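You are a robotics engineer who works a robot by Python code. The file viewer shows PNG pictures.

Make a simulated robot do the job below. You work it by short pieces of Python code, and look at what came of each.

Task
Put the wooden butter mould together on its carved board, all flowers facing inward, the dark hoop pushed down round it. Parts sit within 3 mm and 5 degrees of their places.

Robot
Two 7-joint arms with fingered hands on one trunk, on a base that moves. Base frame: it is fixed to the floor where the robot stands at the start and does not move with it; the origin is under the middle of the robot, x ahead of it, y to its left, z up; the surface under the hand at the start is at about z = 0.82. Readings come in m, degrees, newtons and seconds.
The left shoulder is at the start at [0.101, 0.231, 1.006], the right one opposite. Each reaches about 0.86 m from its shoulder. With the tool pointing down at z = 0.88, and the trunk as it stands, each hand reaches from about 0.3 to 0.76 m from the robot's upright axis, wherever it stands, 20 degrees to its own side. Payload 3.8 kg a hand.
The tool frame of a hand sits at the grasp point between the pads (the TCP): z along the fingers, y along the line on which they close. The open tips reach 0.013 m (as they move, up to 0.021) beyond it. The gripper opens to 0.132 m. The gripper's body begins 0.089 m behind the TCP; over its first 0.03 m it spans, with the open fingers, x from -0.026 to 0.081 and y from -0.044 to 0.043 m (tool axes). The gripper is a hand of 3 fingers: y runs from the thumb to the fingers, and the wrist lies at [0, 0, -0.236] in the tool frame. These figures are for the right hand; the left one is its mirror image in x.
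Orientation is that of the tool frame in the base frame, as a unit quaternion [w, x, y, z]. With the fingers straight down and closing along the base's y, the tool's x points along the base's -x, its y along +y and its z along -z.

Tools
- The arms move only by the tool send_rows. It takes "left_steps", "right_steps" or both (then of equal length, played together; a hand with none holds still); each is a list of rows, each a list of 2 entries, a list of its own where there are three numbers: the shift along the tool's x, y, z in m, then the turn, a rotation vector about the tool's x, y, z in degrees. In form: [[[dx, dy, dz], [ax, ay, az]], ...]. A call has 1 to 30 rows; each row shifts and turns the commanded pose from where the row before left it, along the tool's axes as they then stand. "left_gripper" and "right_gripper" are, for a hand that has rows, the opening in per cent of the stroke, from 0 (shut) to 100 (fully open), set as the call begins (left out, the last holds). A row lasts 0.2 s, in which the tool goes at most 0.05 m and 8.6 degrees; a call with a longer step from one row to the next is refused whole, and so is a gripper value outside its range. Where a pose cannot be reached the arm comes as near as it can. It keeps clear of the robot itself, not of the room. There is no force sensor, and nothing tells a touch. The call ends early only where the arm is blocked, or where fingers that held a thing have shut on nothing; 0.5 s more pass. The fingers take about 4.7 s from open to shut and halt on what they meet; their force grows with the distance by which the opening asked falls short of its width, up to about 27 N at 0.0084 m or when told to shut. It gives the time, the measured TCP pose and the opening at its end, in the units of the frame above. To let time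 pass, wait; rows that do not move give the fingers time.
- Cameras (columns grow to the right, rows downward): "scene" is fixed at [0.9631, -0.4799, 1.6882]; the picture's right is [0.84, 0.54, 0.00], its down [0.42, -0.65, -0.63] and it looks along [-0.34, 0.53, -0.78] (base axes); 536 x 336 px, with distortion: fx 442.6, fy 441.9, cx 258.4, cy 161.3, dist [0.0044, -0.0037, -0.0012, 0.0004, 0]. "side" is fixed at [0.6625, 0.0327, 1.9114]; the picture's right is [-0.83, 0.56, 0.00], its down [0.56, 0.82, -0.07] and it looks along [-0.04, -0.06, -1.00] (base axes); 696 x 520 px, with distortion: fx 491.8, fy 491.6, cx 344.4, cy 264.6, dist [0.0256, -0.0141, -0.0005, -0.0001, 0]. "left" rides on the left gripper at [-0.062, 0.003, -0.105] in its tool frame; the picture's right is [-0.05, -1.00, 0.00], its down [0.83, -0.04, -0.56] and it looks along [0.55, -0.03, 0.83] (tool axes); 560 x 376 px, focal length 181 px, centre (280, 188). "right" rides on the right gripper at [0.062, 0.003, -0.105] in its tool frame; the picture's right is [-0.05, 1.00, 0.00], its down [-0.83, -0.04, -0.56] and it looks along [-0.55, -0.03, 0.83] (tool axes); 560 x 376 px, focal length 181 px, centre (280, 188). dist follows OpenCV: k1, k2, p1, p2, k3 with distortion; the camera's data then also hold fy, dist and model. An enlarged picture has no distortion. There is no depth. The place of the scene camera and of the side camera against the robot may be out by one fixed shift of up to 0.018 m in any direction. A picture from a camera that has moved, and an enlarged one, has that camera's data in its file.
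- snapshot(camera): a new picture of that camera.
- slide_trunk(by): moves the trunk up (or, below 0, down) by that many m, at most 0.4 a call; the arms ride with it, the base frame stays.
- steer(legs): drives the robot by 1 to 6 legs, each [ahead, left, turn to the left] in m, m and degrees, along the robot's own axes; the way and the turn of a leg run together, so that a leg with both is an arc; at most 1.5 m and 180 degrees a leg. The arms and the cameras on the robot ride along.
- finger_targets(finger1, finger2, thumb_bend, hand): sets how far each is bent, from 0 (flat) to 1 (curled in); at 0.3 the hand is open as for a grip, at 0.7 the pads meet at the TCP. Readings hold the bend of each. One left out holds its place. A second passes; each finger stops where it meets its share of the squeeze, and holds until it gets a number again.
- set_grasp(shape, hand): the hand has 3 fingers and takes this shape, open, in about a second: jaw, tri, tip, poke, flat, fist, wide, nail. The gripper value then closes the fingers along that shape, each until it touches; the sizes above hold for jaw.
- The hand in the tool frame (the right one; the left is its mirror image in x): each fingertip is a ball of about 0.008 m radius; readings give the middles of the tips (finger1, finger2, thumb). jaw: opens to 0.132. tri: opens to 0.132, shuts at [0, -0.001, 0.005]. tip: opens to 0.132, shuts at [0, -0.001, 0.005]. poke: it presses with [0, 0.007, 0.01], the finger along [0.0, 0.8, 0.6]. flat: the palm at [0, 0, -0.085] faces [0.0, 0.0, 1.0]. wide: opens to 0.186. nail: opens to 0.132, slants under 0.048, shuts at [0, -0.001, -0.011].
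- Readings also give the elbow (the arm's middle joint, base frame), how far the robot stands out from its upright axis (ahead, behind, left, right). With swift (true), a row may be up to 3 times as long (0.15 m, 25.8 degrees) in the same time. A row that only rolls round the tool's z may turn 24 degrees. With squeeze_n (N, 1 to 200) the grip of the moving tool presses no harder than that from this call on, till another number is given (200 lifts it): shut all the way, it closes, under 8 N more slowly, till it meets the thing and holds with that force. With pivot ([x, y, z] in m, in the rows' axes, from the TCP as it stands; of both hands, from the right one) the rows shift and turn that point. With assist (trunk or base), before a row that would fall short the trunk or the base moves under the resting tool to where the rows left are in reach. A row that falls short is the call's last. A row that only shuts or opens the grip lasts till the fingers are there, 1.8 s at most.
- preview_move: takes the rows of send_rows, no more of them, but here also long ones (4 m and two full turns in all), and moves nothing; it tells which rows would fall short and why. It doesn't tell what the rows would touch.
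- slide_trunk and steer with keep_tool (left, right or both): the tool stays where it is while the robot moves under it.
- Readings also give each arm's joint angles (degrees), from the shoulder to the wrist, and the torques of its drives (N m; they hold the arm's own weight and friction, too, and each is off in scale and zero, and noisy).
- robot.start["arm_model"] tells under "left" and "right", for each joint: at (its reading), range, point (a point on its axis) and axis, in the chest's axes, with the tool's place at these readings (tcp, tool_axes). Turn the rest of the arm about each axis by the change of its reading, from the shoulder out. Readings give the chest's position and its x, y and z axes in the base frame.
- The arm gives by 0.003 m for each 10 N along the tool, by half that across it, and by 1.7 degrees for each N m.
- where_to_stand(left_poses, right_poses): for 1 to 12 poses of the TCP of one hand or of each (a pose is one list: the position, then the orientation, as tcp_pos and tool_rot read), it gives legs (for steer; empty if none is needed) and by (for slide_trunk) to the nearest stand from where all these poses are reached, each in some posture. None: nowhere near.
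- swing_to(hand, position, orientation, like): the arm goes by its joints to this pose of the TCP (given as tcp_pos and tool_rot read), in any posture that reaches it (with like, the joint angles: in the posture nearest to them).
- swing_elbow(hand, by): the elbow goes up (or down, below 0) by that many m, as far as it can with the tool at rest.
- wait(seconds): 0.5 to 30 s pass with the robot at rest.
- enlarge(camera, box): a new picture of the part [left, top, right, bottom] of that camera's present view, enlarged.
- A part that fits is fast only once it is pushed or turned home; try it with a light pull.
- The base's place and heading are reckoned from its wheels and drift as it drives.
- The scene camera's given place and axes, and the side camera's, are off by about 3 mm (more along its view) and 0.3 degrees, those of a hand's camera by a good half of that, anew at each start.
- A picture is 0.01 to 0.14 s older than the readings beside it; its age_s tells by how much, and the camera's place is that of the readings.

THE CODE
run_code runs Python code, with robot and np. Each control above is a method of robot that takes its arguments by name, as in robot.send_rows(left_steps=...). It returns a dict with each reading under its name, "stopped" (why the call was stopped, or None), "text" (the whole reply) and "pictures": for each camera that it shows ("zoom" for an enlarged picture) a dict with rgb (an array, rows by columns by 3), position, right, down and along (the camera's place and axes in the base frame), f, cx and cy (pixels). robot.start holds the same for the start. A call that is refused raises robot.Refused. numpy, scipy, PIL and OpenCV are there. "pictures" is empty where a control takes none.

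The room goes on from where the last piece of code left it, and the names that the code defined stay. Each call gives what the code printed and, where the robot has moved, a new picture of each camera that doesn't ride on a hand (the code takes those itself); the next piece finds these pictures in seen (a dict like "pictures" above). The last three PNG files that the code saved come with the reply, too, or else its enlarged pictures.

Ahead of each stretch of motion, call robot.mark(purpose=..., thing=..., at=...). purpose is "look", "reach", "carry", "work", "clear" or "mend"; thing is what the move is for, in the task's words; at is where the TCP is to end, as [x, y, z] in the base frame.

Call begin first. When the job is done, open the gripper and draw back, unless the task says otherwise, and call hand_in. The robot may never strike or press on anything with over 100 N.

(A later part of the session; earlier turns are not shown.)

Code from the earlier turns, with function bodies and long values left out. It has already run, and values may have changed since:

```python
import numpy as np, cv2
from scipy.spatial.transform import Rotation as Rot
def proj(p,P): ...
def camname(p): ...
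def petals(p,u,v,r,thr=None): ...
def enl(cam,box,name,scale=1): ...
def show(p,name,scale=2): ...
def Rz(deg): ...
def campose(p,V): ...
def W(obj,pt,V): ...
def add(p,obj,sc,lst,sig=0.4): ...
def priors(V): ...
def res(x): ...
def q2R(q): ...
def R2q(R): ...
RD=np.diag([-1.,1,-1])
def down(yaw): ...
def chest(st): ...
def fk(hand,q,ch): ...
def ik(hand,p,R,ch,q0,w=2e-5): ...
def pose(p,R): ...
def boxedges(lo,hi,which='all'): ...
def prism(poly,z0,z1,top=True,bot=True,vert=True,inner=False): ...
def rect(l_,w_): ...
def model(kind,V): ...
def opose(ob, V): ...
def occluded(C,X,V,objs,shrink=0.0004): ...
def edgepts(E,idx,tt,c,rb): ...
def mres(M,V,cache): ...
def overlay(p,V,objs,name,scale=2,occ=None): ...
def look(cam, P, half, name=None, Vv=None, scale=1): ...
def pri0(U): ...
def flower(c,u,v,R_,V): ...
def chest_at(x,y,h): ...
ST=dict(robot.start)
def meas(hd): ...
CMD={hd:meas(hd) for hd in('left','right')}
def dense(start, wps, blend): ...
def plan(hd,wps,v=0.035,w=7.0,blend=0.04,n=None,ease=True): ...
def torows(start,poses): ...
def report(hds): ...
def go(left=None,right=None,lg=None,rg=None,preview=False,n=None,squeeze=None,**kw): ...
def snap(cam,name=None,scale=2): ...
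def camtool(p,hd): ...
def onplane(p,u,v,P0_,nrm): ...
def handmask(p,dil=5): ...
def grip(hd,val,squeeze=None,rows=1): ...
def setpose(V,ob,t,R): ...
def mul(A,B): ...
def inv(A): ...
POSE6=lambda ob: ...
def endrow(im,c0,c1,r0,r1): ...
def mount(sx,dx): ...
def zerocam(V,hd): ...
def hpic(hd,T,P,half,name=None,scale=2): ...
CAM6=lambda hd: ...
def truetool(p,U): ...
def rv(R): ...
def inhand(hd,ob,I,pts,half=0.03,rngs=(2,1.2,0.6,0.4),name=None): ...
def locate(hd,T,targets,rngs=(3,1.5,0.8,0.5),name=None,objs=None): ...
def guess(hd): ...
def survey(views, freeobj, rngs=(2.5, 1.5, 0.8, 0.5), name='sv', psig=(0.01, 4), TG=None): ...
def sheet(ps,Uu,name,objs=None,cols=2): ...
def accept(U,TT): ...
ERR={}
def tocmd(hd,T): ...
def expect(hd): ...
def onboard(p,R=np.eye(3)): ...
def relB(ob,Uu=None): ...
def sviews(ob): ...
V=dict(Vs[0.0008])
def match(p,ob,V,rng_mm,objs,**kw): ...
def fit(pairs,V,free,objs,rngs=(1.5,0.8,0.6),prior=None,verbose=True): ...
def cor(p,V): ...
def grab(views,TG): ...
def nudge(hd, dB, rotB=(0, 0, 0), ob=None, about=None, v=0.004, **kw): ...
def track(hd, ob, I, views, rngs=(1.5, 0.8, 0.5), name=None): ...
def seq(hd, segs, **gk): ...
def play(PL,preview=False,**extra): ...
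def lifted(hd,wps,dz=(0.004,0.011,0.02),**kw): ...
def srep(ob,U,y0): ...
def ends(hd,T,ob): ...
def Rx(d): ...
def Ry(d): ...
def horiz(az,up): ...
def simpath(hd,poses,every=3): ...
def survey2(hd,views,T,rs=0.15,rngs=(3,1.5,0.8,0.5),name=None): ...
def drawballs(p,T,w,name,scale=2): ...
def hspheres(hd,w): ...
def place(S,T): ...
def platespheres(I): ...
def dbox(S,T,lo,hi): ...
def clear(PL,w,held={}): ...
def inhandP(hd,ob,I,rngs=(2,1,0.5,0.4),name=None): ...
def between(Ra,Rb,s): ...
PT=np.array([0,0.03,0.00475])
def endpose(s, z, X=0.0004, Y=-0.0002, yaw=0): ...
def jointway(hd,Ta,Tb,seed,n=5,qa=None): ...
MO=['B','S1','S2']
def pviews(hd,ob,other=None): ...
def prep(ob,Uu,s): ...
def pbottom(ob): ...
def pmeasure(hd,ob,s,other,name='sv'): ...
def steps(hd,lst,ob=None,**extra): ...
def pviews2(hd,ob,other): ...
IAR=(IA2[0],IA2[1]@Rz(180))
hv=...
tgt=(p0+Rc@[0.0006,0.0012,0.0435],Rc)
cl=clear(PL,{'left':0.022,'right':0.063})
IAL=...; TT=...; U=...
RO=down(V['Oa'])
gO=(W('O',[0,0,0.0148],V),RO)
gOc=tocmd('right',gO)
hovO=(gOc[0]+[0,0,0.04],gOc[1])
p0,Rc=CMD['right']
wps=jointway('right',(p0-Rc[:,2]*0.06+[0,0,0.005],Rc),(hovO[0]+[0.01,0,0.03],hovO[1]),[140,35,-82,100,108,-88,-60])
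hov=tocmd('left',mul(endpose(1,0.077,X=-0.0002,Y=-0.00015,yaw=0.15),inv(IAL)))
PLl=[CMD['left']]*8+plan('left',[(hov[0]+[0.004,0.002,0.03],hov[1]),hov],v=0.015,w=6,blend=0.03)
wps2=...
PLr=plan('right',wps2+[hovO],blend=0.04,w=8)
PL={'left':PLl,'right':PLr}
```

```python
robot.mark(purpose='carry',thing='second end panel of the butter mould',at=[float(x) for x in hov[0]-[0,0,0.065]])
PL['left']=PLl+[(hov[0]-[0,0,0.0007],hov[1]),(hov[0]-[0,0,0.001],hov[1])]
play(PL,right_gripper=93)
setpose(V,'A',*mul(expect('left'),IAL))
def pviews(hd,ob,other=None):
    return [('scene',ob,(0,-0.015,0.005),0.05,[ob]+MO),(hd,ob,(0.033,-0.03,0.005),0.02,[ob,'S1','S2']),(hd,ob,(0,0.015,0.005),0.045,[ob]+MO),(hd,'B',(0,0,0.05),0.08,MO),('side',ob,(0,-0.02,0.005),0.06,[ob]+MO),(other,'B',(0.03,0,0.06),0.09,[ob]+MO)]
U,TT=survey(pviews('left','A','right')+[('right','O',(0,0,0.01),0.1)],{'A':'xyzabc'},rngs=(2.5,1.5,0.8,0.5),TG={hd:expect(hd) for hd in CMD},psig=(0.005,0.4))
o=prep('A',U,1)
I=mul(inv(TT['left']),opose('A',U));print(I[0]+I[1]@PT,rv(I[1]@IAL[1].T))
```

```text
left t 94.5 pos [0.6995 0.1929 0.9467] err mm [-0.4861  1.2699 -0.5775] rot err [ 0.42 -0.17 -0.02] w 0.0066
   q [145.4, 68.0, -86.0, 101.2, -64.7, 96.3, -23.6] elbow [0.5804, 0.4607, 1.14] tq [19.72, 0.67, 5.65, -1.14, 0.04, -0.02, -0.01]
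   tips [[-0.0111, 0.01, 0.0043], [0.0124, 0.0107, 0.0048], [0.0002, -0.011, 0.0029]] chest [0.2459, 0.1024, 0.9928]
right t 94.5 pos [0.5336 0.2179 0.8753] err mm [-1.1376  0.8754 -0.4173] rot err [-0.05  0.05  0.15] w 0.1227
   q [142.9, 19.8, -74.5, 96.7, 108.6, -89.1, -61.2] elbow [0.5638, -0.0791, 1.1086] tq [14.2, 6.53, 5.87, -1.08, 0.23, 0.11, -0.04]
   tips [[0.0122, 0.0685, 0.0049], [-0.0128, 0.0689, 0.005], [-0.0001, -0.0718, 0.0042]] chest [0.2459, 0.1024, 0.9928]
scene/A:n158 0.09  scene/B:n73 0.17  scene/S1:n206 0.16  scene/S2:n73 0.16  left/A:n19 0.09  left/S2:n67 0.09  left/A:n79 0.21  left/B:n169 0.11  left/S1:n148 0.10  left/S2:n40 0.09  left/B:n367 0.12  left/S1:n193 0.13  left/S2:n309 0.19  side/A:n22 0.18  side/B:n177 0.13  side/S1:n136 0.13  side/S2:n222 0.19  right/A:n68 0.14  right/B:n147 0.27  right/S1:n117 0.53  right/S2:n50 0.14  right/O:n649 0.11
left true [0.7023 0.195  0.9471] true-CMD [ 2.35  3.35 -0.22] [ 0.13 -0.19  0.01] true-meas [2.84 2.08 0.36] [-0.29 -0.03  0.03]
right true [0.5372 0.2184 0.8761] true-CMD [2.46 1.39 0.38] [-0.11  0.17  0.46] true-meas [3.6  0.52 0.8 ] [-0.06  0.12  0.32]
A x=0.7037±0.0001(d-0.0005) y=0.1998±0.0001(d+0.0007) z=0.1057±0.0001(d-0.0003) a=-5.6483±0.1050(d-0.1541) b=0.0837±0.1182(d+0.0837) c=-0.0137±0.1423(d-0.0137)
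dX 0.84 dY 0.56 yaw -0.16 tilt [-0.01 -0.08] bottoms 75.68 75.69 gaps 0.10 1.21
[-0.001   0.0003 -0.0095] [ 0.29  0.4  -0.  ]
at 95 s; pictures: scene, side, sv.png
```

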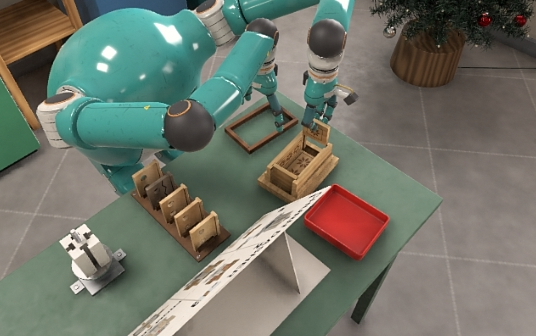

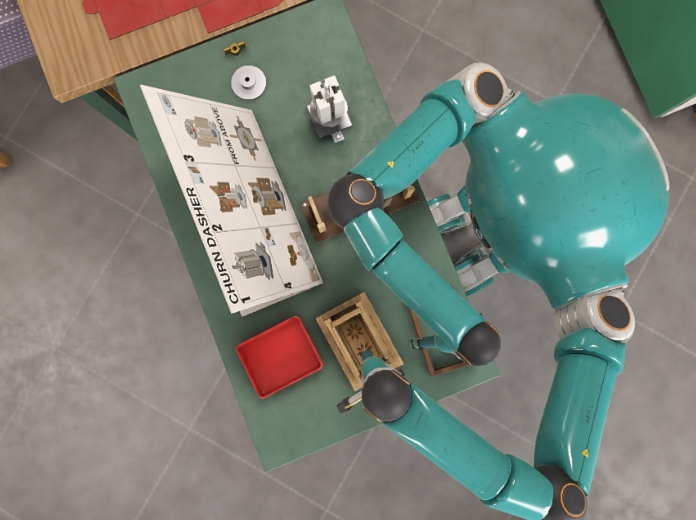

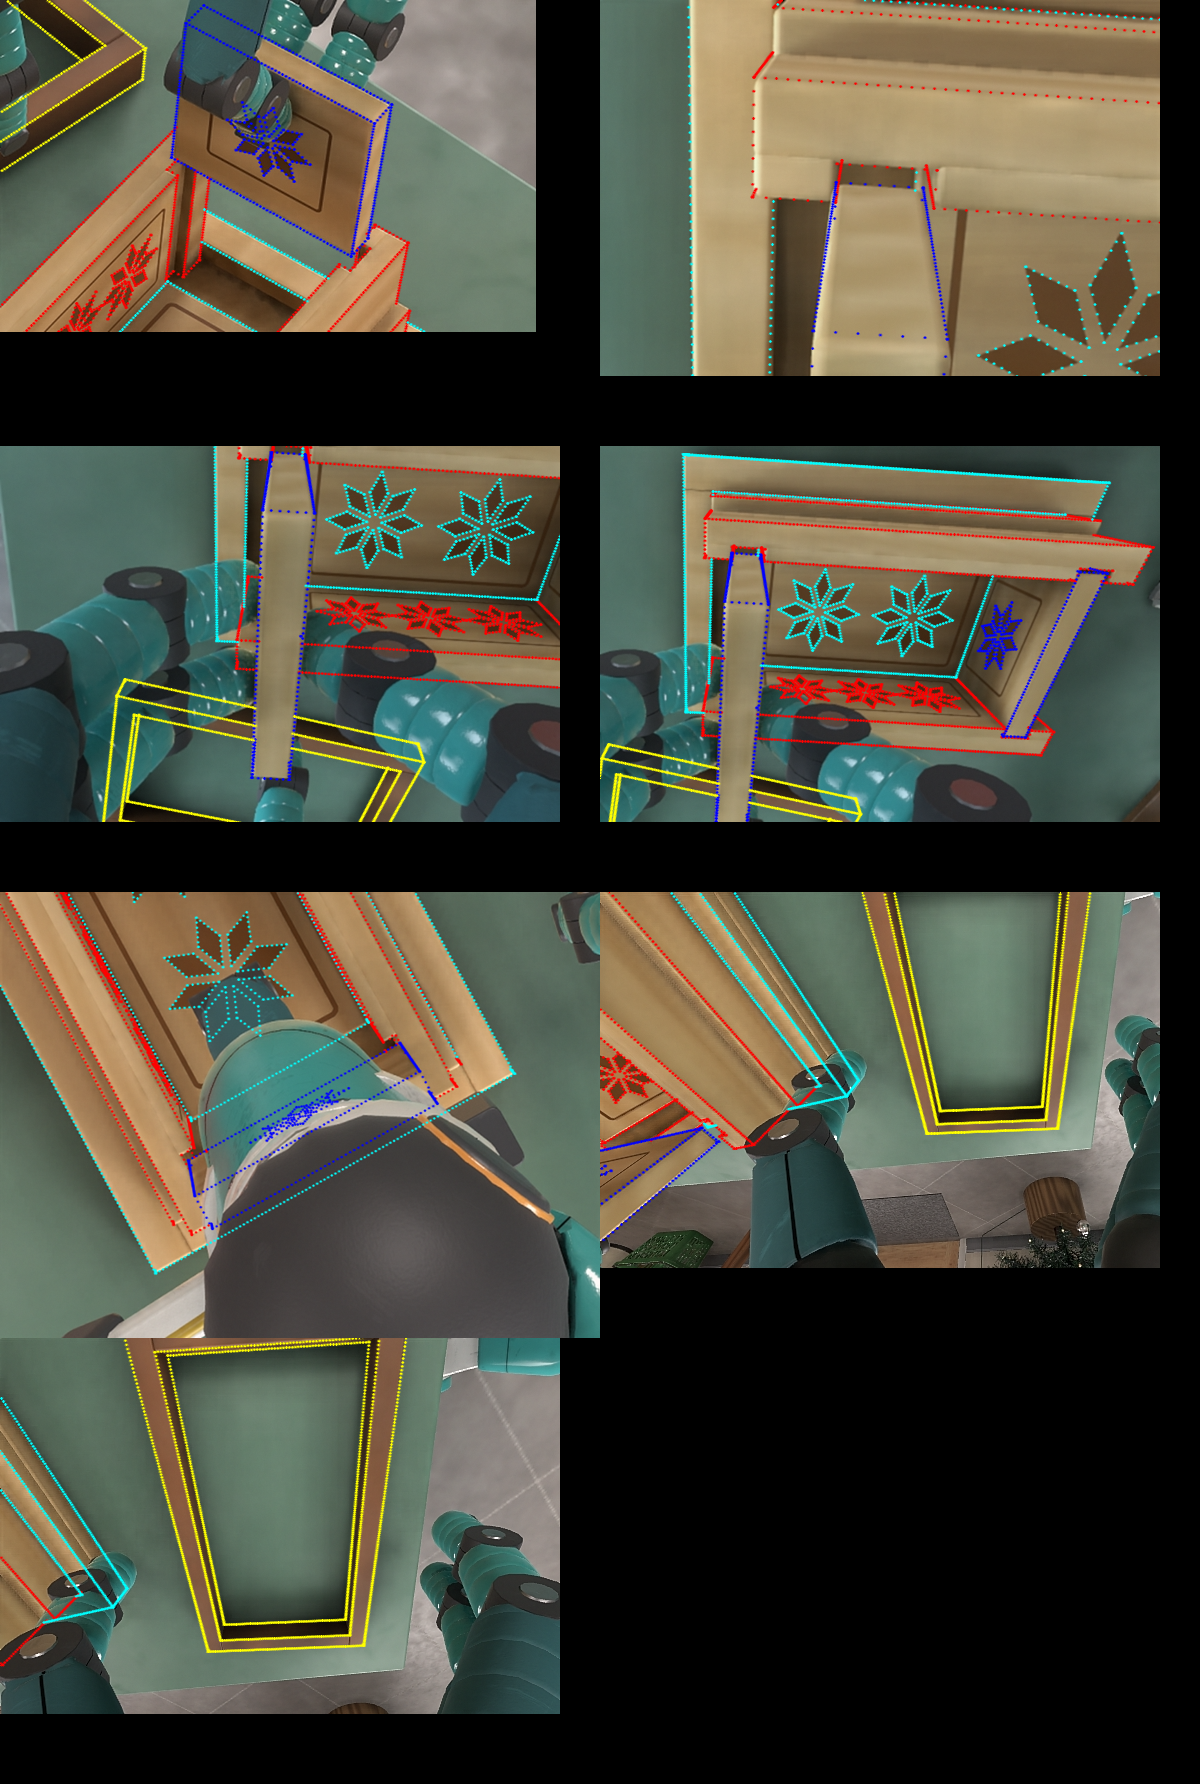

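```python
accept(U,TT)
def pviews(hd,ob,other=None):
    return [('scene',ob,(0,-0.015,0.005),0.05,[ob]+MO),(hd,ob,(0.033,-0.03,0.005),0.02,[ob,'S1','S2']),(hd,ob,(0,0.015,0.005),0.045,[ob]+MO),(hd,'B',(0,0,0.05),0.08,MO)]
steps('left',[(-0.6,-0.45,-1.2),(-0.6,-0.45,-2.3)],'A')
o=pmeasure('left','A',1,'right')
if abs(o[0])<0.6 and abs(o[1])<0.55:
    cx_,cy_=-o[0]*0.7,-o[1]*0.7
    steps('left',[(cx_,cy_,-0.4),(cx_,cy_,-1.4),(cx_,cy_,-2.8),(cx_,cy_,-4.5)],'A')
    o=pmeasure('left','A',1,'right')
```

```text
left t 95.1 pos [0.6993 0.1918 0.9451] err mm [-1.0749  0.8113  0.1225] rot err [ 0.42 -0.17 -0.14] w 0.0066
   q [146.2, 67.9, -87.3, 101.2, -64.4, 95.4, -23.8] elbow [0.5785, 0.4626, 1.1441] tq [20.25, 0.96, 5.04, -1.27, 0.1, -0.04, -0.14]
   tips [[-0.0111, 0.01, 0.0043], [0.0124, 0.0107, 0.0048], [0.0002, -0.011, 0.0029]] chest [0.246, 0.1023, 0.9924]
scene/A:n159 0.08  scene/B:n74 0.16  scene/S1:n200 0.08  scene/S2:n68 0.08  left/A:n21 0.15  left/S2:n76 0.09  left/A:n86 0.23  left/B:n166 0.11  left/S1:n137 0.10  left/S2:n41 0.14  left/B:n362 0.12  left/S1:n193 0.12  left/S2:n311 0.21
left true [0.7029 0.1936 0.9452] true-CMD [2.51 2.6  0.2 ] [ 0.19 -0.28 -0.03] true-meas [3.59 1.79 0.08] [-0.23 -0.12  0.11]
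A x=0.7043±0.0001(d+0.0002) y=0.1984±0.0001(d-0.0008) z=0.1039±0.0002(d+0.0005) a=-5.6712±0.1320(d-0.0229) b=0.0680±0.1589(d-0.0157) c=-0.1116±0.1621(d-0.0979)
dX -0.52 dY -0.19 yaw -0.18 tilt [-0.1  -0.08] bottoms 73.86 73.98 gaps 0.84 0.47
in hand [-0.0009  0.0003 -0.0096] [-0.0074  0.0191 -0.9998]
left t 96.1 pos [0.6986 0.1933 0.9408] err mm [-1.6799  1.9342  0.3225] rot err [ 0.42 -0.17 -0.02] w 0.0066
   q [145.7, 68.1, -87.4, 101.9, -64.7, 95.0, -23.6] elbow [0.5808, 0.4611, 1.141] tq [19.33, 0.81, 5.28, -1.28, 0.0, 0.06, -0.08]
   tips [[-0.0111, 0.01, 0.0043], [0.0124, 0.0107, 0.0048], [0.0002, -0.011, 0.0029]] chest [0.2459, 0.1023, 0.9923]
scene/A:n164 0.10  scene/B:n83 0.16  scene/S1:n204 0.16  scene/S2:n81 0.16  left/A:n17 0.12  left/S2:n67 0.09  left/A:n74 0.21  left/B:n157 0.11  left/S1:n132 0.10  left/S2:n40 0.11  left/B:n352 0.12  left/S1:n186 0.12  left/S2:n314 0.21
left true [0.7024 0.1943 0.9411] true-CMD [2.13 2.89 0.62] [ 0.18 -0.21 -0.03] true-meas [3.81 0.95 0.3 ] [-0.24 -0.05 -0.01]
A x=0.7038±0.0001(d-0.0003) y=0.1990±0.0001(d+0.0002) z=0.0998±0.0002(d+0.0003) a=-5.6097±0.1300(d+0.0615) b=0.0718±0.1624(d+0.0038) c=0.0792±0.1740(d+0.1909)
dX 0.02 dY 0.39 yaw -0.12 tilt [ 0.09 -0.06] bottoms 69.81 69.71 gaps 0.26 1.05
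in hand [-0.0011  0.0002 -0.0096] [-0.0095  0.0192 -0.9998]
at 96 s; pictures: scene, side, sv.png
```

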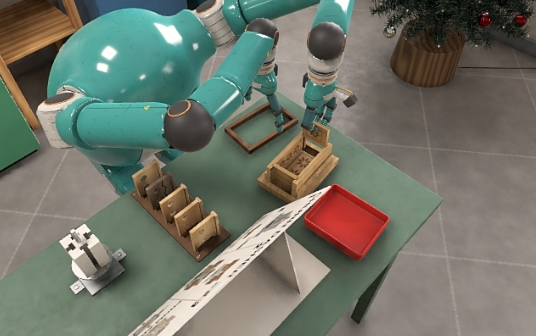

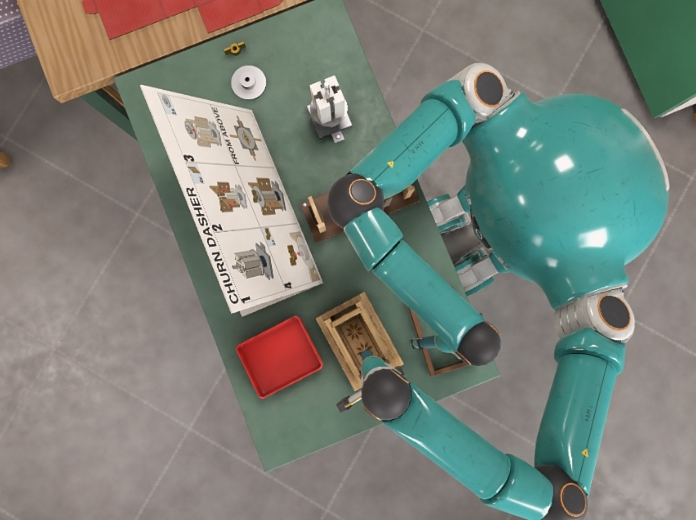

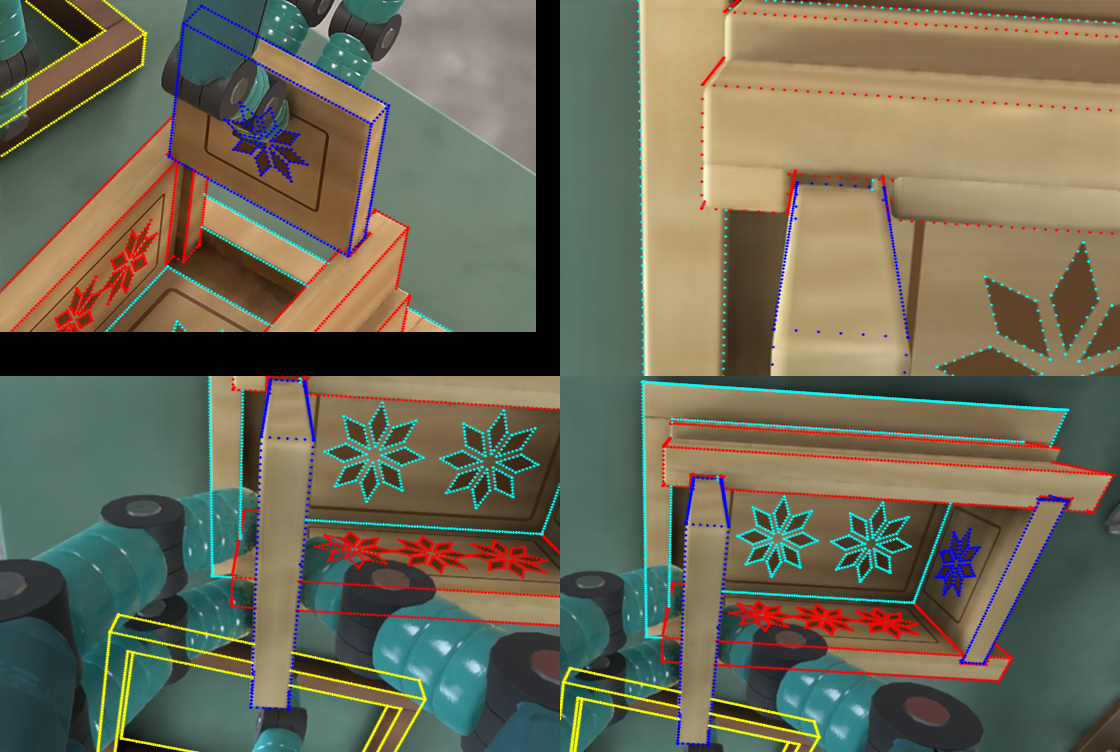

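```python
nudge('left',(0.25,-0.35,-47.5),(0,0,0.05),'A',about=pbottom('A'),v=0.008)
U,TT=survey([('scene','A',(0,0,0.005),0.05,['A']+MO),('left','A',(0,0.015,0.005),0.045,['A']+MO),('left','B',(0,0,0.05),0.08,MO),('side','B',(0,0,0.04),0.1,MO)],{'A':'xyzabc','S1':'xya','S2':'xya'},rngs=(1.5,0.8,0.5),TG={h_:expect(h_) for h_ in CMD},psig=(0.003,0.3))
o=prep('A',U,1);srep('S1',U,1);srep('S2',U,-1);accept(U,TT)
t,R=relB('A');cs=[(t+R@[sx*0.029,-0.03,V['ET']])*1000 for sx in(-1,1)];print('inner bottom corners',np.round(cs,2))
```

```text
left t 98.2 pos [0.7019 0.1944 0.8926] err mm [ 1.2472  2.8206 -0.3775] rot err [ 0.42 -0.17 -0.07] w 0.0066
   q [140.8, 68.6, -88.4, 105.8, -68.8, 90.0, -22.0] elbow [0.5857, 0.4688, 1.1235] tq [19.44, 0.63, 5.47, -1.35, -0.05, -0.01, -0.1]
   tips [[-0.0111, 0.01, 0.0043], [0.0124, 0.0107, 0.0048], [0.0002, -0.011, 0.0029]] chest [0.246, 0.1024, 0.9923]
scene/A:n98 0.14  scene/B:n121 0.16  scene/S1:n195 0.08  scene/S2:n117 0.23  left/A:n80 0.26  left/B:n105 0.09  left/S1:n89 0.08  left/S2:n64 0.06  left/B:n325 0.11  left/S1:n169 0.13  left/S2:n315 0.14  side/B:n556 0.15  side/S1:n340 0.19  side/S2:n362 0.37
left true [0.7027 0.1953 0.8929] true-CMD [ 2.1   3.73 -0.11] [ 0.14 -0.39 -0.02] true-meas [0.85 0.91 0.26] [-0.28 -0.23  0.05]
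A x=0.7043±0.0001(d+0.0001) y=0.2000±0.0001(d+0.0008) z=0.0518±0.0002(d-0.0004) a=-5.5402±0.1530(d+0.0195) b=-0.1550±0.1991(d-0.2267) c=-0.1920±0.2069(d-0.2713)
S1 x=0.6678±0.0000(d+0.0001) y=0.1384±0.0001(d+0.0010) a=-95.4894±0.0422(d+0.2080)
S2 x=0.7278±0.0000(d-0.0001) y=0.1324±0.0001(d+0.0007) a=84.3172±0.0461(d-0.1099)
dX 0.24 dY -0.09 yaw 0.20 tilt [-0.21  0.14] bottoms 21.74 21.98 gaps 0.82 0.64
rel [ 0.54 30.12 11.9 ] [0.   0.   0.15] ends [array([75.54, 30.33, 11.9 ]), array([-74.46,  29.92,  11.9 ])]
rel [  0.42 -30.19  11.9 ] [ 0.    0.   -0.04] ends [array([-74.58, -30.14,  11.9 ]), array([ 75.42, -30.24,  11.9 ])]
inner bottom corners [[ 55.77  28.75  21.76]
 [ 55.88 -29.25  21.97]]
at 98 s; pictures: scene, side, sv.png
```

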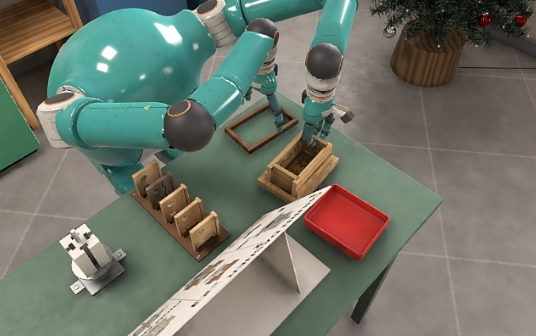

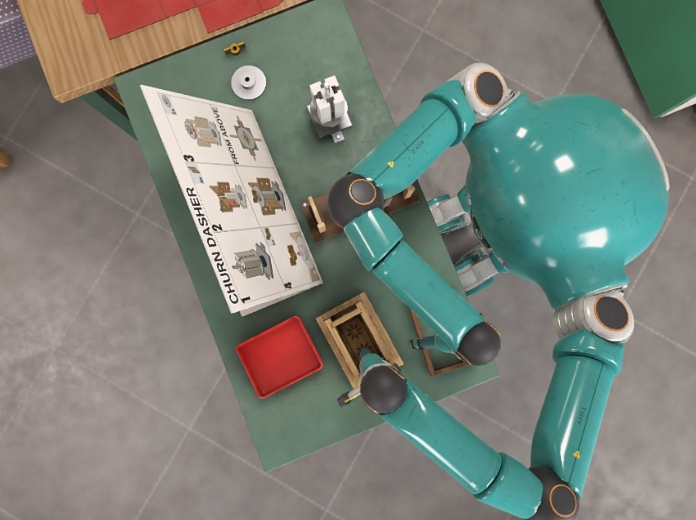

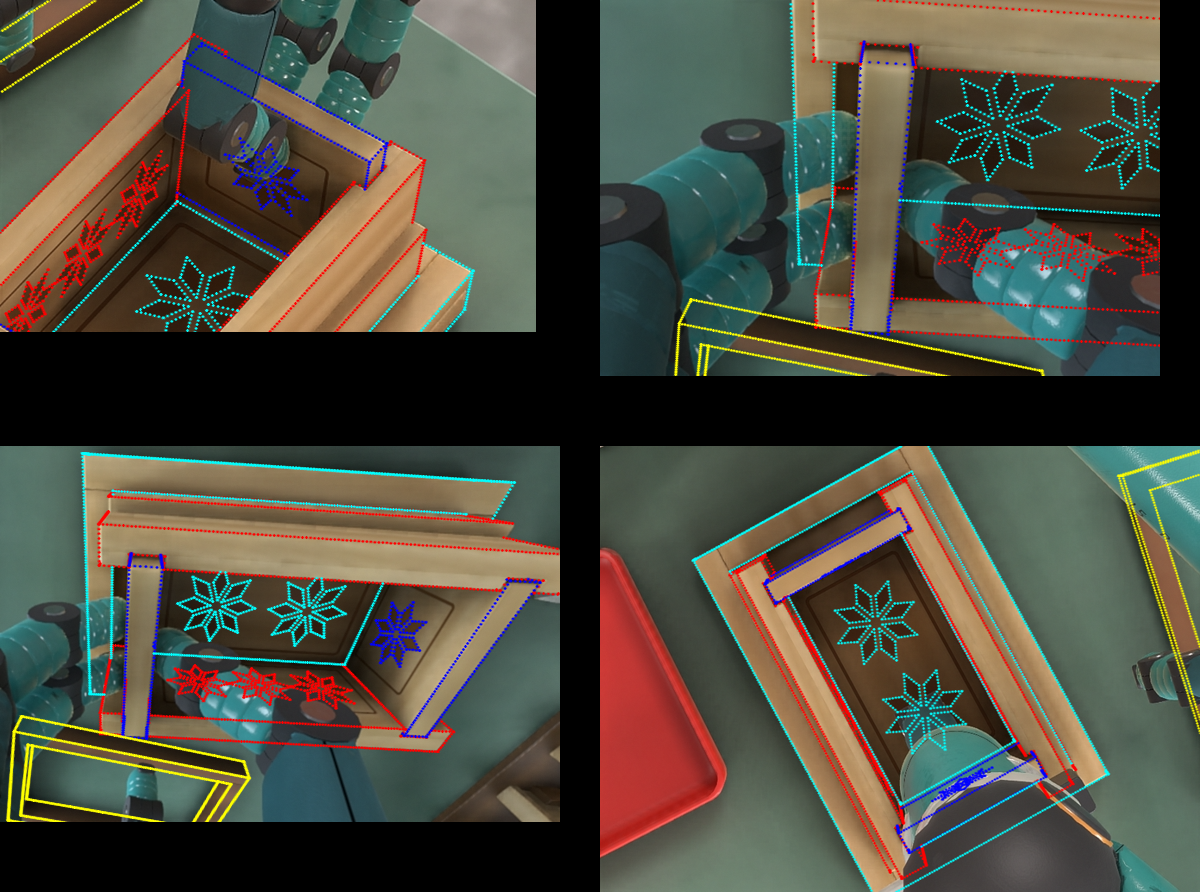

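```python
nudge('left',(-0.35,0,-10.1),(0,0,0),'A',about=pbottom('A'),v=0.004)
U,TT=survey([('scene','A',(0,0.01,0.005),0.05,['A']+MO),('left','A',(0,0.015,0.005),0.045,['A']+MO),('left','B',(0,0,0.05),0.08,MO),('right','O',(0,0,0.01),0.12,['O','B'])],{'A':'xyza','S1':'xya','S2':'xya'},rngs=(1.2,0.8,0.5),TG={h_:expect(h_) for h_ in CMD},psig=(0.002,0.3),name='sv0')
o=prep('A',U,1);accept(U,TT)
if o[4]<12.9:
    p0,Rc=CMD['left'];park=(np.array([0.70,0.37,0.985]),Rc)
    robot.mark(purpose='clear',thing='second end panel of the butter mould',at=[float(x) for x in park[0]])
    grip('left',17)
    gOc=tocmd('right',(gO[0]+gO[1][:,1]*0.0002,gO[1]))
    robot.mark(purpose='reach',thing='dark hoop',at=[float(x) for x in gOc[0]])
    PLl=plan('left',[(p0+[0,0,0.06],Rc),park],blend=0.03)
    PLr=plan('right',[(gOc[0]+[0,0,0.02],gOc[1]),gOc],n=len(PLl),blend=0.01)
    play({'left':PLl,'right':PLr},right_gripper=88)
    mv=[('side','B',(-0.05,0,0.05),0.06,MO+['E']),('side','B',(0.05,0,0.05),0.06,MO+['A']),('scene','B',(0,0,0.04),0.09,MO+['E','A']),('left','B',(0,0,0.04),0.1,MO+['E','A']),('right','O',(0,0,0.01),0.12,['O','B']),('scene','O',(0,0,0.01),0.09,['O'])]
    U,TT=survey(mv,{'E':'xyza','A':'xyza','S1':'xya','S2':'xya'},rngs=(1.5,1.0,0.7,0.5),TG={h_:expect(h_) for h_ in CMD},psig=(0.002,0.4))
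    prep('E',U,-1);prep('A',U,1);srep('S1',U,1);srep('S2',U,-1);accept(U,TT)
    Ih=mul(inv(TT['right']),opose('O',V));print('hoop in tool',Ih[0],rv(Ih[1]@RD))
```

```text
left t 99.6 pos [0.6998 0.1923 0.8831] err mm [-0.8184  1.069   0.2225] rot err [ 0.42 -0.16 -0.19] w 0.0072
   q [140.8, 68.3, -90.0, 106.3, -69.3, 88.3, -21.9] elbow [0.5888, 0.4658, 1.1232] tq [18.2, 1.02, 5.37, -0.77, -0.06, -0.2, -0.01]
   tips [[-0.0111, 0.01, 0.0043], [0.0124, 0.0107, 0.0048], [0.0002, -0.011, 0.0029]] chest [0.2458, 0.1024, 0.9924]
scene/A:n61 0.15  scene/B:n118 0.16  scene/S1:n197 0.07  scene/S2:n116 0.10  left/A:n69 0.26  left/B:n91 0.08  left/S1:n102 0.09  left/S2:n75 0.09  left/B:n308 0.11  left/S1:n172 0.12  left/S2:n237 0.15  right/O:n710 0.10  right/B:n141 0.37
left true [0.7038 0.1938 0.8826] true-CMD [ 3.17  2.56 -0.24] [ 0.1  -0.18  0.04] true-meas [ 3.99  1.49 -0.46] [-0.32 -0.02  0.22]
right true [0.5372 0.2184 0.8765] true-CMD [2.45 1.35 0.74] [-0.1   0.26  0.4 ] true-meas [3.69 0.47 1.06] [-0.03  0.37  0.25]
A x=0.7050±0.0001(d+0.0008) y=0.1987±0.0001(d-0.0009) z=0.0417±0.0002(d-0.0001) a=-5.5297±0.1812(d+0.0105)
S1 x=0.6678±0.0000(d+0.0000) y=0.1378±0.0001(d-0.0006) a=-95.6586±0.0650(d-0.1691)
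S2 x=0.7281±0.0001(d+0.0003) y=0.1319±0.0001(d-0.0005) a=84.3224±0.0521(d+0.0052)
dX -0.45 dY -0.64 yaw 0.13 tilt [-0.21  0.14] bottoms 11.56 11.80 gaps 1.40 0.12
left t 100.8 pos [0.7004 0.1922 0.8822] err mm [-0.2184  0.969  -0.6775] rot err [ 0.42 -0.16 -0.19] w 0.0226
   q [140.7, 68.3, -90.0, 106.4, -69.3, 88.2, -21.8] elbow [0.589, 0.4652, 1.12] tq [19.95, 0.92, 5.55, -1.16, -0.02, 0.04, -0.09]
   tips [[-0.0121, 0.019, 0.0044], [0.0122, 0.0196, 0.0048], [0.0002, -0.0199, 0.0047]] chest [0.2459, 0.1023, 0.9924]
left t 103.0 pos [0.7002 0.3718 0.984 ] err mm [ 0.2  1.8 -1. ] rot err [-0.15 -0.14 -0.19] w 0.023
   q [145.3, 92.3, -83.6, 102.0, -66.4, 107.4, -44.6] elbow [0.5035, 0.5686, 1.1213] tq [14.0, -1.66, 5.12, -1.12, -0.1, 0.07, -0.02]
   tips [[-0.0121, 0.019, 0.0044], [0.0122, 0.0196, 0.0048], [0.0002, -0.0199, 0.0047]] chest [0.2457, 0.1025, 0.993]
right t 103.0 pos [0.536  0.2177 0.8344] err mm [ 0.4062  0.6663 -0.5729] rot err [-0.12  0.1   0.06] w 0.1161
   q [139.1, 18.7, -77.4, 98.6, 104.3, -86.1, -60.1] elbow [0.5688, -0.0793, 1.083] tq [13.83, 5.41, 5.77, -0.5, 0.12, 0.16, 0.0]
   tips [[0.0111, 0.066, 0.0049], [-0.0125, 0.0664, 0.0051], [-0.0002, -0.067, 0.0033]] chest [0.2457, 0.1025, 0.993]
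side/B:n397 0.12  side/S1:n298 0.12  side/S2:n149 0.27  side/E:n75 0.06  side/B:n303 0.12  side/S1:n176 0.17  side/S2:n196 0.20  side/A:n94 0.17  scene/B:n462 0.27  scene/S1:n352 0.14  scene/S2:n300 0.39  scene/E:n72 0.40  scene/A:n102 0.10  left/B:n436 0.25  left/S1:n318 0.15  left/S2:n241 0.21  left/E:n62 0.13  left/A:n75 0.23  right/O:n680 0.10  right/B:n132 0.47  scene/O:n571 0.14
left true [0.7012 0.3729 0.9835] true-CMD [ 1.19  2.93 -1.5 ] [-0.39 -0.39  0.15] true-meas [ 0.99  1.13 -0.5 ] [-0.24 -0.25  0.34]
right true [0.5389 0.2186 0.8355] true-CMD [3.3  1.57 0.49] [-0.19  0.41  0.29] true-meas [2.89 0.91 1.06] [-0.07  0.31  0.23]
E x=0.6913±0.0001(d-0.0001) y=0.0709±0.0001(d+0.0002) z=0.0417±0.0001(d+0.0001) a=174.3667±0.1848(d-0.1734)
A x=0.7049±0.0001(d-0.0001) y=0.1990±0.0001(d+0.0004) z=0.0414±0.0001(d-0.0002) a=-5.7345±0.1862(d-0.2048)
S1 x=0.6678±0.0000(d-0.0000) y=0.1380±0.0001(d+0.0002) a=-95.6188±0.0303(d+0.0398)
S2 x=0.7276±0.0000(d-0.0004) y=0.1321±0.0001(d+0.0002) a=84.2530±0.0439(d-0.0693)
dX 0.24 dY 0.08 yaw 0.01 tilt [0. 0.] bottoms 11.68 11.68 gaps 0.39 0.54
dX -0.27 dY -0.73 yaw -0.09 tilt [-0.21  0.14] bottoms 11.34 11.58 gaps 1.33 -0.14
rel [ 0.16 30.06 11.9 ] [0.   0.   0.03] ends [array([75.16, 30.09, 11.9 ]), array([-74.84,  30.03,  11.9 ])]
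rel [  0.17 -30.06  11.9 ] [ 0.   0.  -0.1] ends [array([-74.83, -29.92,  11.9 ]), array([ 75.17, -30.19,  11.9 ])]
hoop in tool [0.0004 0.0005 0.0145] [ 0.12 -0.13 -0.1 ]
at 103 s; pictures: scene, side, sv0.png, sv.png
```

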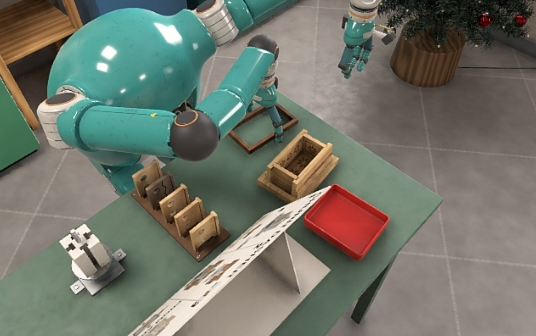

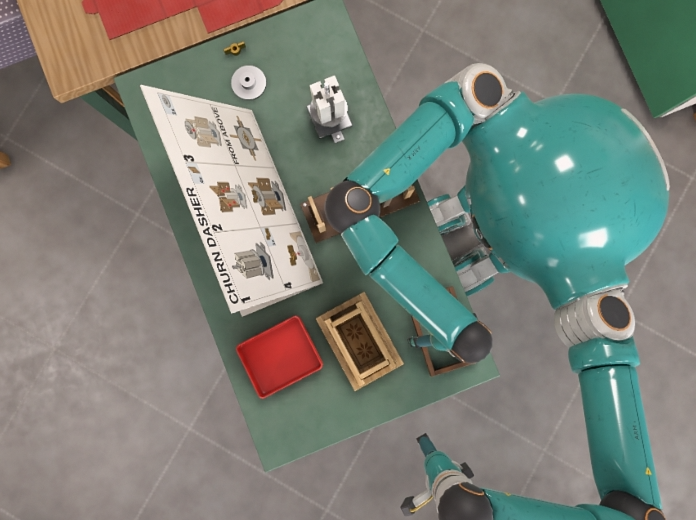

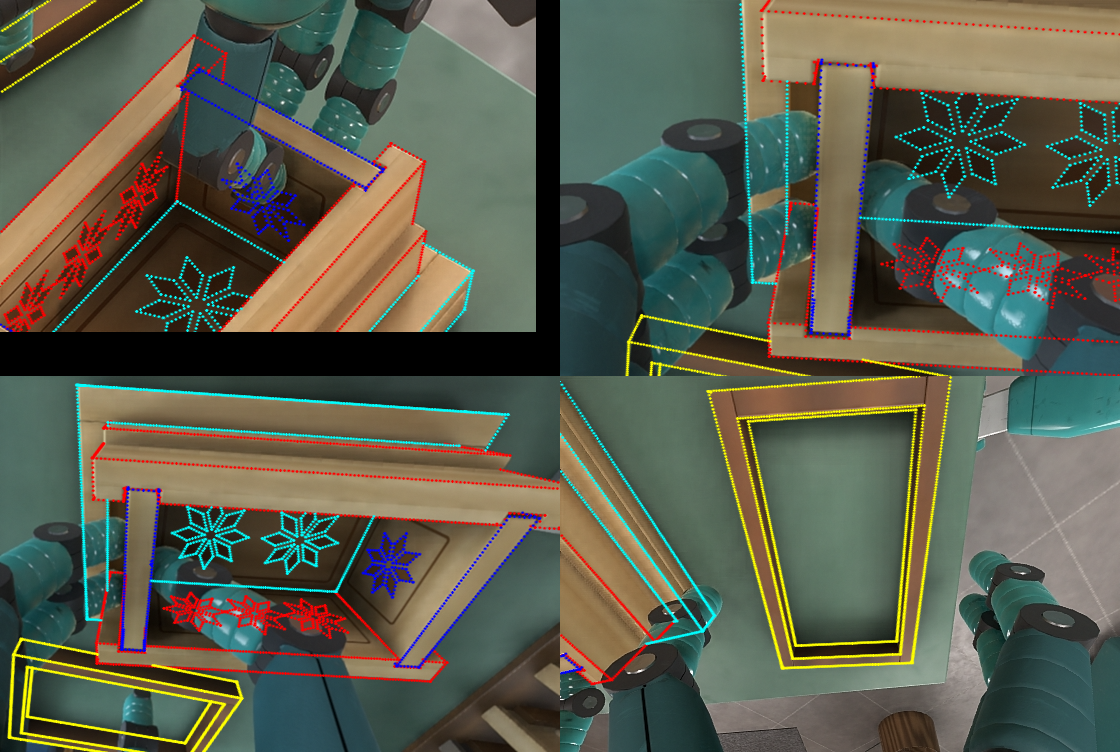

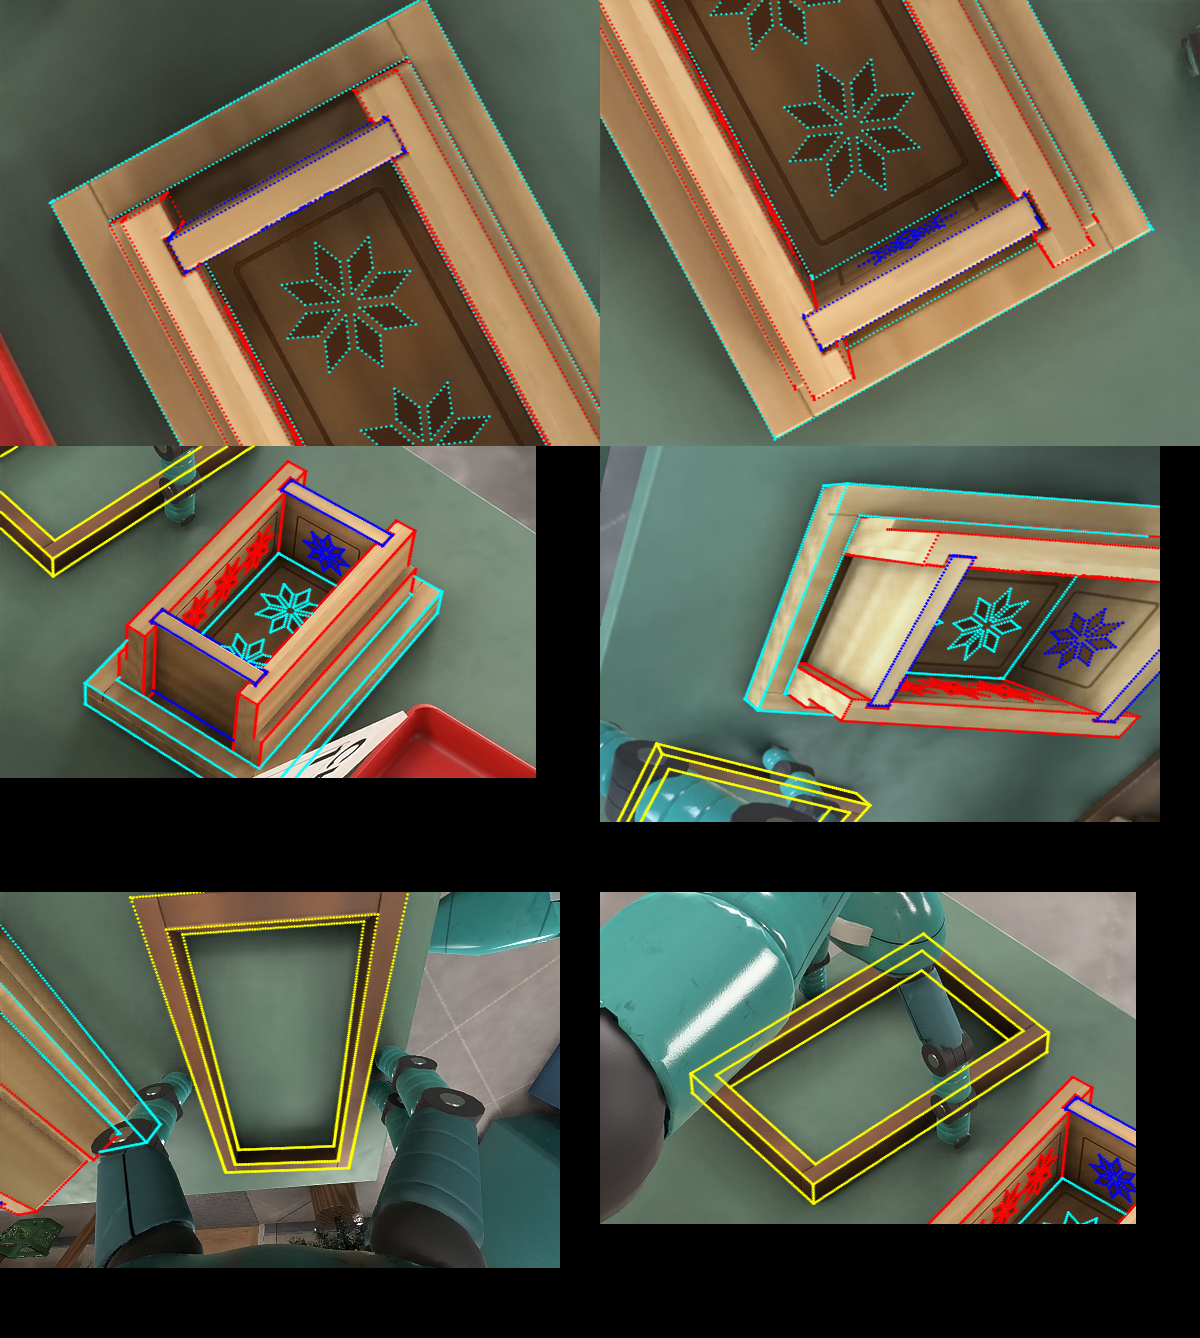

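```python
U,TT=survey(mv[:4]+[('scene','B',(-0.06,0,0.05),0.055,MO+['E']),('scene','B',(0.06,0,0.05),0.055,MO+['A'])],{'S1':'xyac','S2':'xyac','B':'xya'},rngs=(0.8,0.5),TG={h_:expect(h_) for h_ in CMD},psig=(0.002,0.4),name=None)
srep('S1',U,1);srep('S2',U,-1);accept(U,TT)
def topcorners(Uu):
    return {(ob,s):mul(relB(ob,Uu),(np.array([s*(1 if ob=='S2' else -1)*V['L']/2,-V['T'],V['H']]),np.eye(3)))[0] for ob in('S1','S2') for s in(-1,1)}
print({k_:np.round(v*1000,2) for k_,v in topcorners(V).items()})
grip('right',0,18)
TOP=onboard([0,0,0.042+0.0145])[0]
robot.mark(purpose='carry',thing='dark hoop',at=[float(x) for x in TOP])
p0,Rc=CMD['right']
play({'right':lifted('right',[(p0+[0.004,-0.002,0.092],Rc)],v=0.025)})
setpose(V,'O',*mul(expect('right'),Ih))
U,TT=survey([('scene','O',(0,0,0.01),0.1,['O']),('side','O',(0,0,0.01),0.1,['O']),('right','O',(0,0,0.01),0.12,['O']),('right','B',(0,0,0.04),0.1,MO),('left','O',(0,0,0.01),0.1,['O']),('left','B',(0,0,0.04),0.1,MO)],{'O':'xyzabc'},rngs=(3,1.5,0.8,0.5),TG={h_:expect(h_) for h_ in CMD})
IO=mul(inv(TT['right']),opose('O',U));print('hoop in tool',IO[0],rv(IO[1]@RD))
```

```text
side/B:n394 0.11  side/S1:n298 0.15  side/S2:n171 0.14  side/E:n76 0.06  side/B:n301 0.12  side/S1:n181 0.13  side/S2:n264 0.12  side/A:n94 0.17  scene/B:n462 0.26  scene/S1:n353 0.13  scene/S2:n299 0.17  scene/E:n92 0.52  scene/A:n103 0.14  left/B:n439 0.19  left/S1:n325 0.17  left/S2:n253 0.22  left/E:n62 0.17  left/A:n77 0.35  scene/B:n357 0.19  scene/S1:n193 0.09  scene/S2:n210 0.17  scene/E:n82 0.34  scene/B:n139 0.09  scene/S1:n245 0.09  scene/S2:n143 0.08  scene/A:n103 0.17
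left true [0.702  0.3729 0.9838] true-CMD [ 2.04  2.93 -1.18] [-0.34 -0.12  0.12] true-meas [ 1.84  1.13 -0.18] [-0.19  0.01  0.31]
S1 x=0.6677±0.0000(d-0.0002) y=0.1378±0.0000(d-0.0002) a=-95.6151±0.0246(d+0.0037) c=0.2728±0.0680(d+0.2728)
S2 x=0.7274±0.0000(d-0.0002) y=0.1322±0.0001(d+0.0001) a=84.2767±0.0283(d+0.0237) c=0.6323±0.0608(d+0.6323)
B x=0.6977±0.0000(d-0.0000) y=0.1349±0.0000(d-0.0000) a=84.3873±0.0271(d+0.0315)
rel [ 0.04 30.2  11.9 ] [ 0.27  0.03 -0.  ] ends [array([75.04, 30.19, 11.87]), array([-74.96,  30.2 ,  11.93])]
rel [  0.24 -29.82  11.9 ] [ 0.63  0.06 -0.11] ends [array([-74.76, -29.67,  11.98]), array([ 75.24, -29.96,  11.82])]
{('S1', -1): array([-74.85,  41.94,  71.56]), ('S1', 1): array([74.99, 41.93, 71.49]), ('S2', -1): array([-74.64, -42.35,  71.42]), ('S2', 1): array([ 75.2 , -42.64,  71.25])}
right t 104.5 pos [0.536  0.2175 0.8343] err mm [ 0.4062  0.4663 -0.6729] rot err [-0.1   0.26  0.06] w 0.0995
   q [139.1, 18.7, -77.4, 98.6, 104.3, -86.1, -60.1] elbow [0.5688, -0.0793, 1.083] tq [14.17, 6.37, 6.23, -0.96, 0.23, 0.07, -0.05]
   tips [[0.0124, 0.0574, 0.0062], [-0.0117, 0.0569, 0.0048], [-0.0001, -0.0605, 0.0033]] chest [0.2458, 0.1023, 0.993]
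right t 106.5 pos [0.5398 0.2138 0.9258] err mm [ 0.2062 -1.2337 -1.1729] rot err [-0.1   0.26  0.06] w 0.0988
   q [146.8, 21.0, -71.1, 92.3, 112.9, -93.8, -64.3] elbow [0.5567, -0.079, 1.1314] tq [14.57, 7.24, 6.15, -1.48, 0.21, 0.03, -0.09]
   tips [[0.0123, 0.0565, 0.0066], [-0.0123, 0.0559, 0.0058], [-0.0001, -0.0605, 0.0033]] chest [0.2459, 0.1023, 0.9924]
scene/O:n636 0.14  side/O:n299 0.19  right/O:n652 0.14  right/B:n236 0.18  right/S1:n187 0.22  right/S2:n225 0.16  left/O:n215 0.13  left/B:n432 0.28  left/S1:n318 0.14  left/S2:n253 0.20
left true [0.7017 0.3719 0.9844] true-CMD [ 1.66  1.89 -0.55] [-0.13 -0.19  0.15] true-meas [2.46 1.29 0.15] [-0.1  -0.16  0.34]
right true [0.5434 0.2159 0.9265] true-CMD [ 3.82  0.84 -0.43] [-0.28  0.38  0.38] true-meas [3.61 2.08 0.74] [-0.18  0.12  0.32]
O x=0.5449±0.0000(d+0.0026) y=0.2149±0.0001(d-0.0014) z=0.0915±0.0001(d-0.0005) a=72.8837±0.0420(d-0.0421) b=0.0449±0.0597(d+0.0449) c=-0.0757±0.0823(d-0.0757)
hoop in tool [ 0.0004 -0.0017  0.0142] [ 0.12 -0.27  0.03]
at 107 s; pictures: scene, side, sv.png
```

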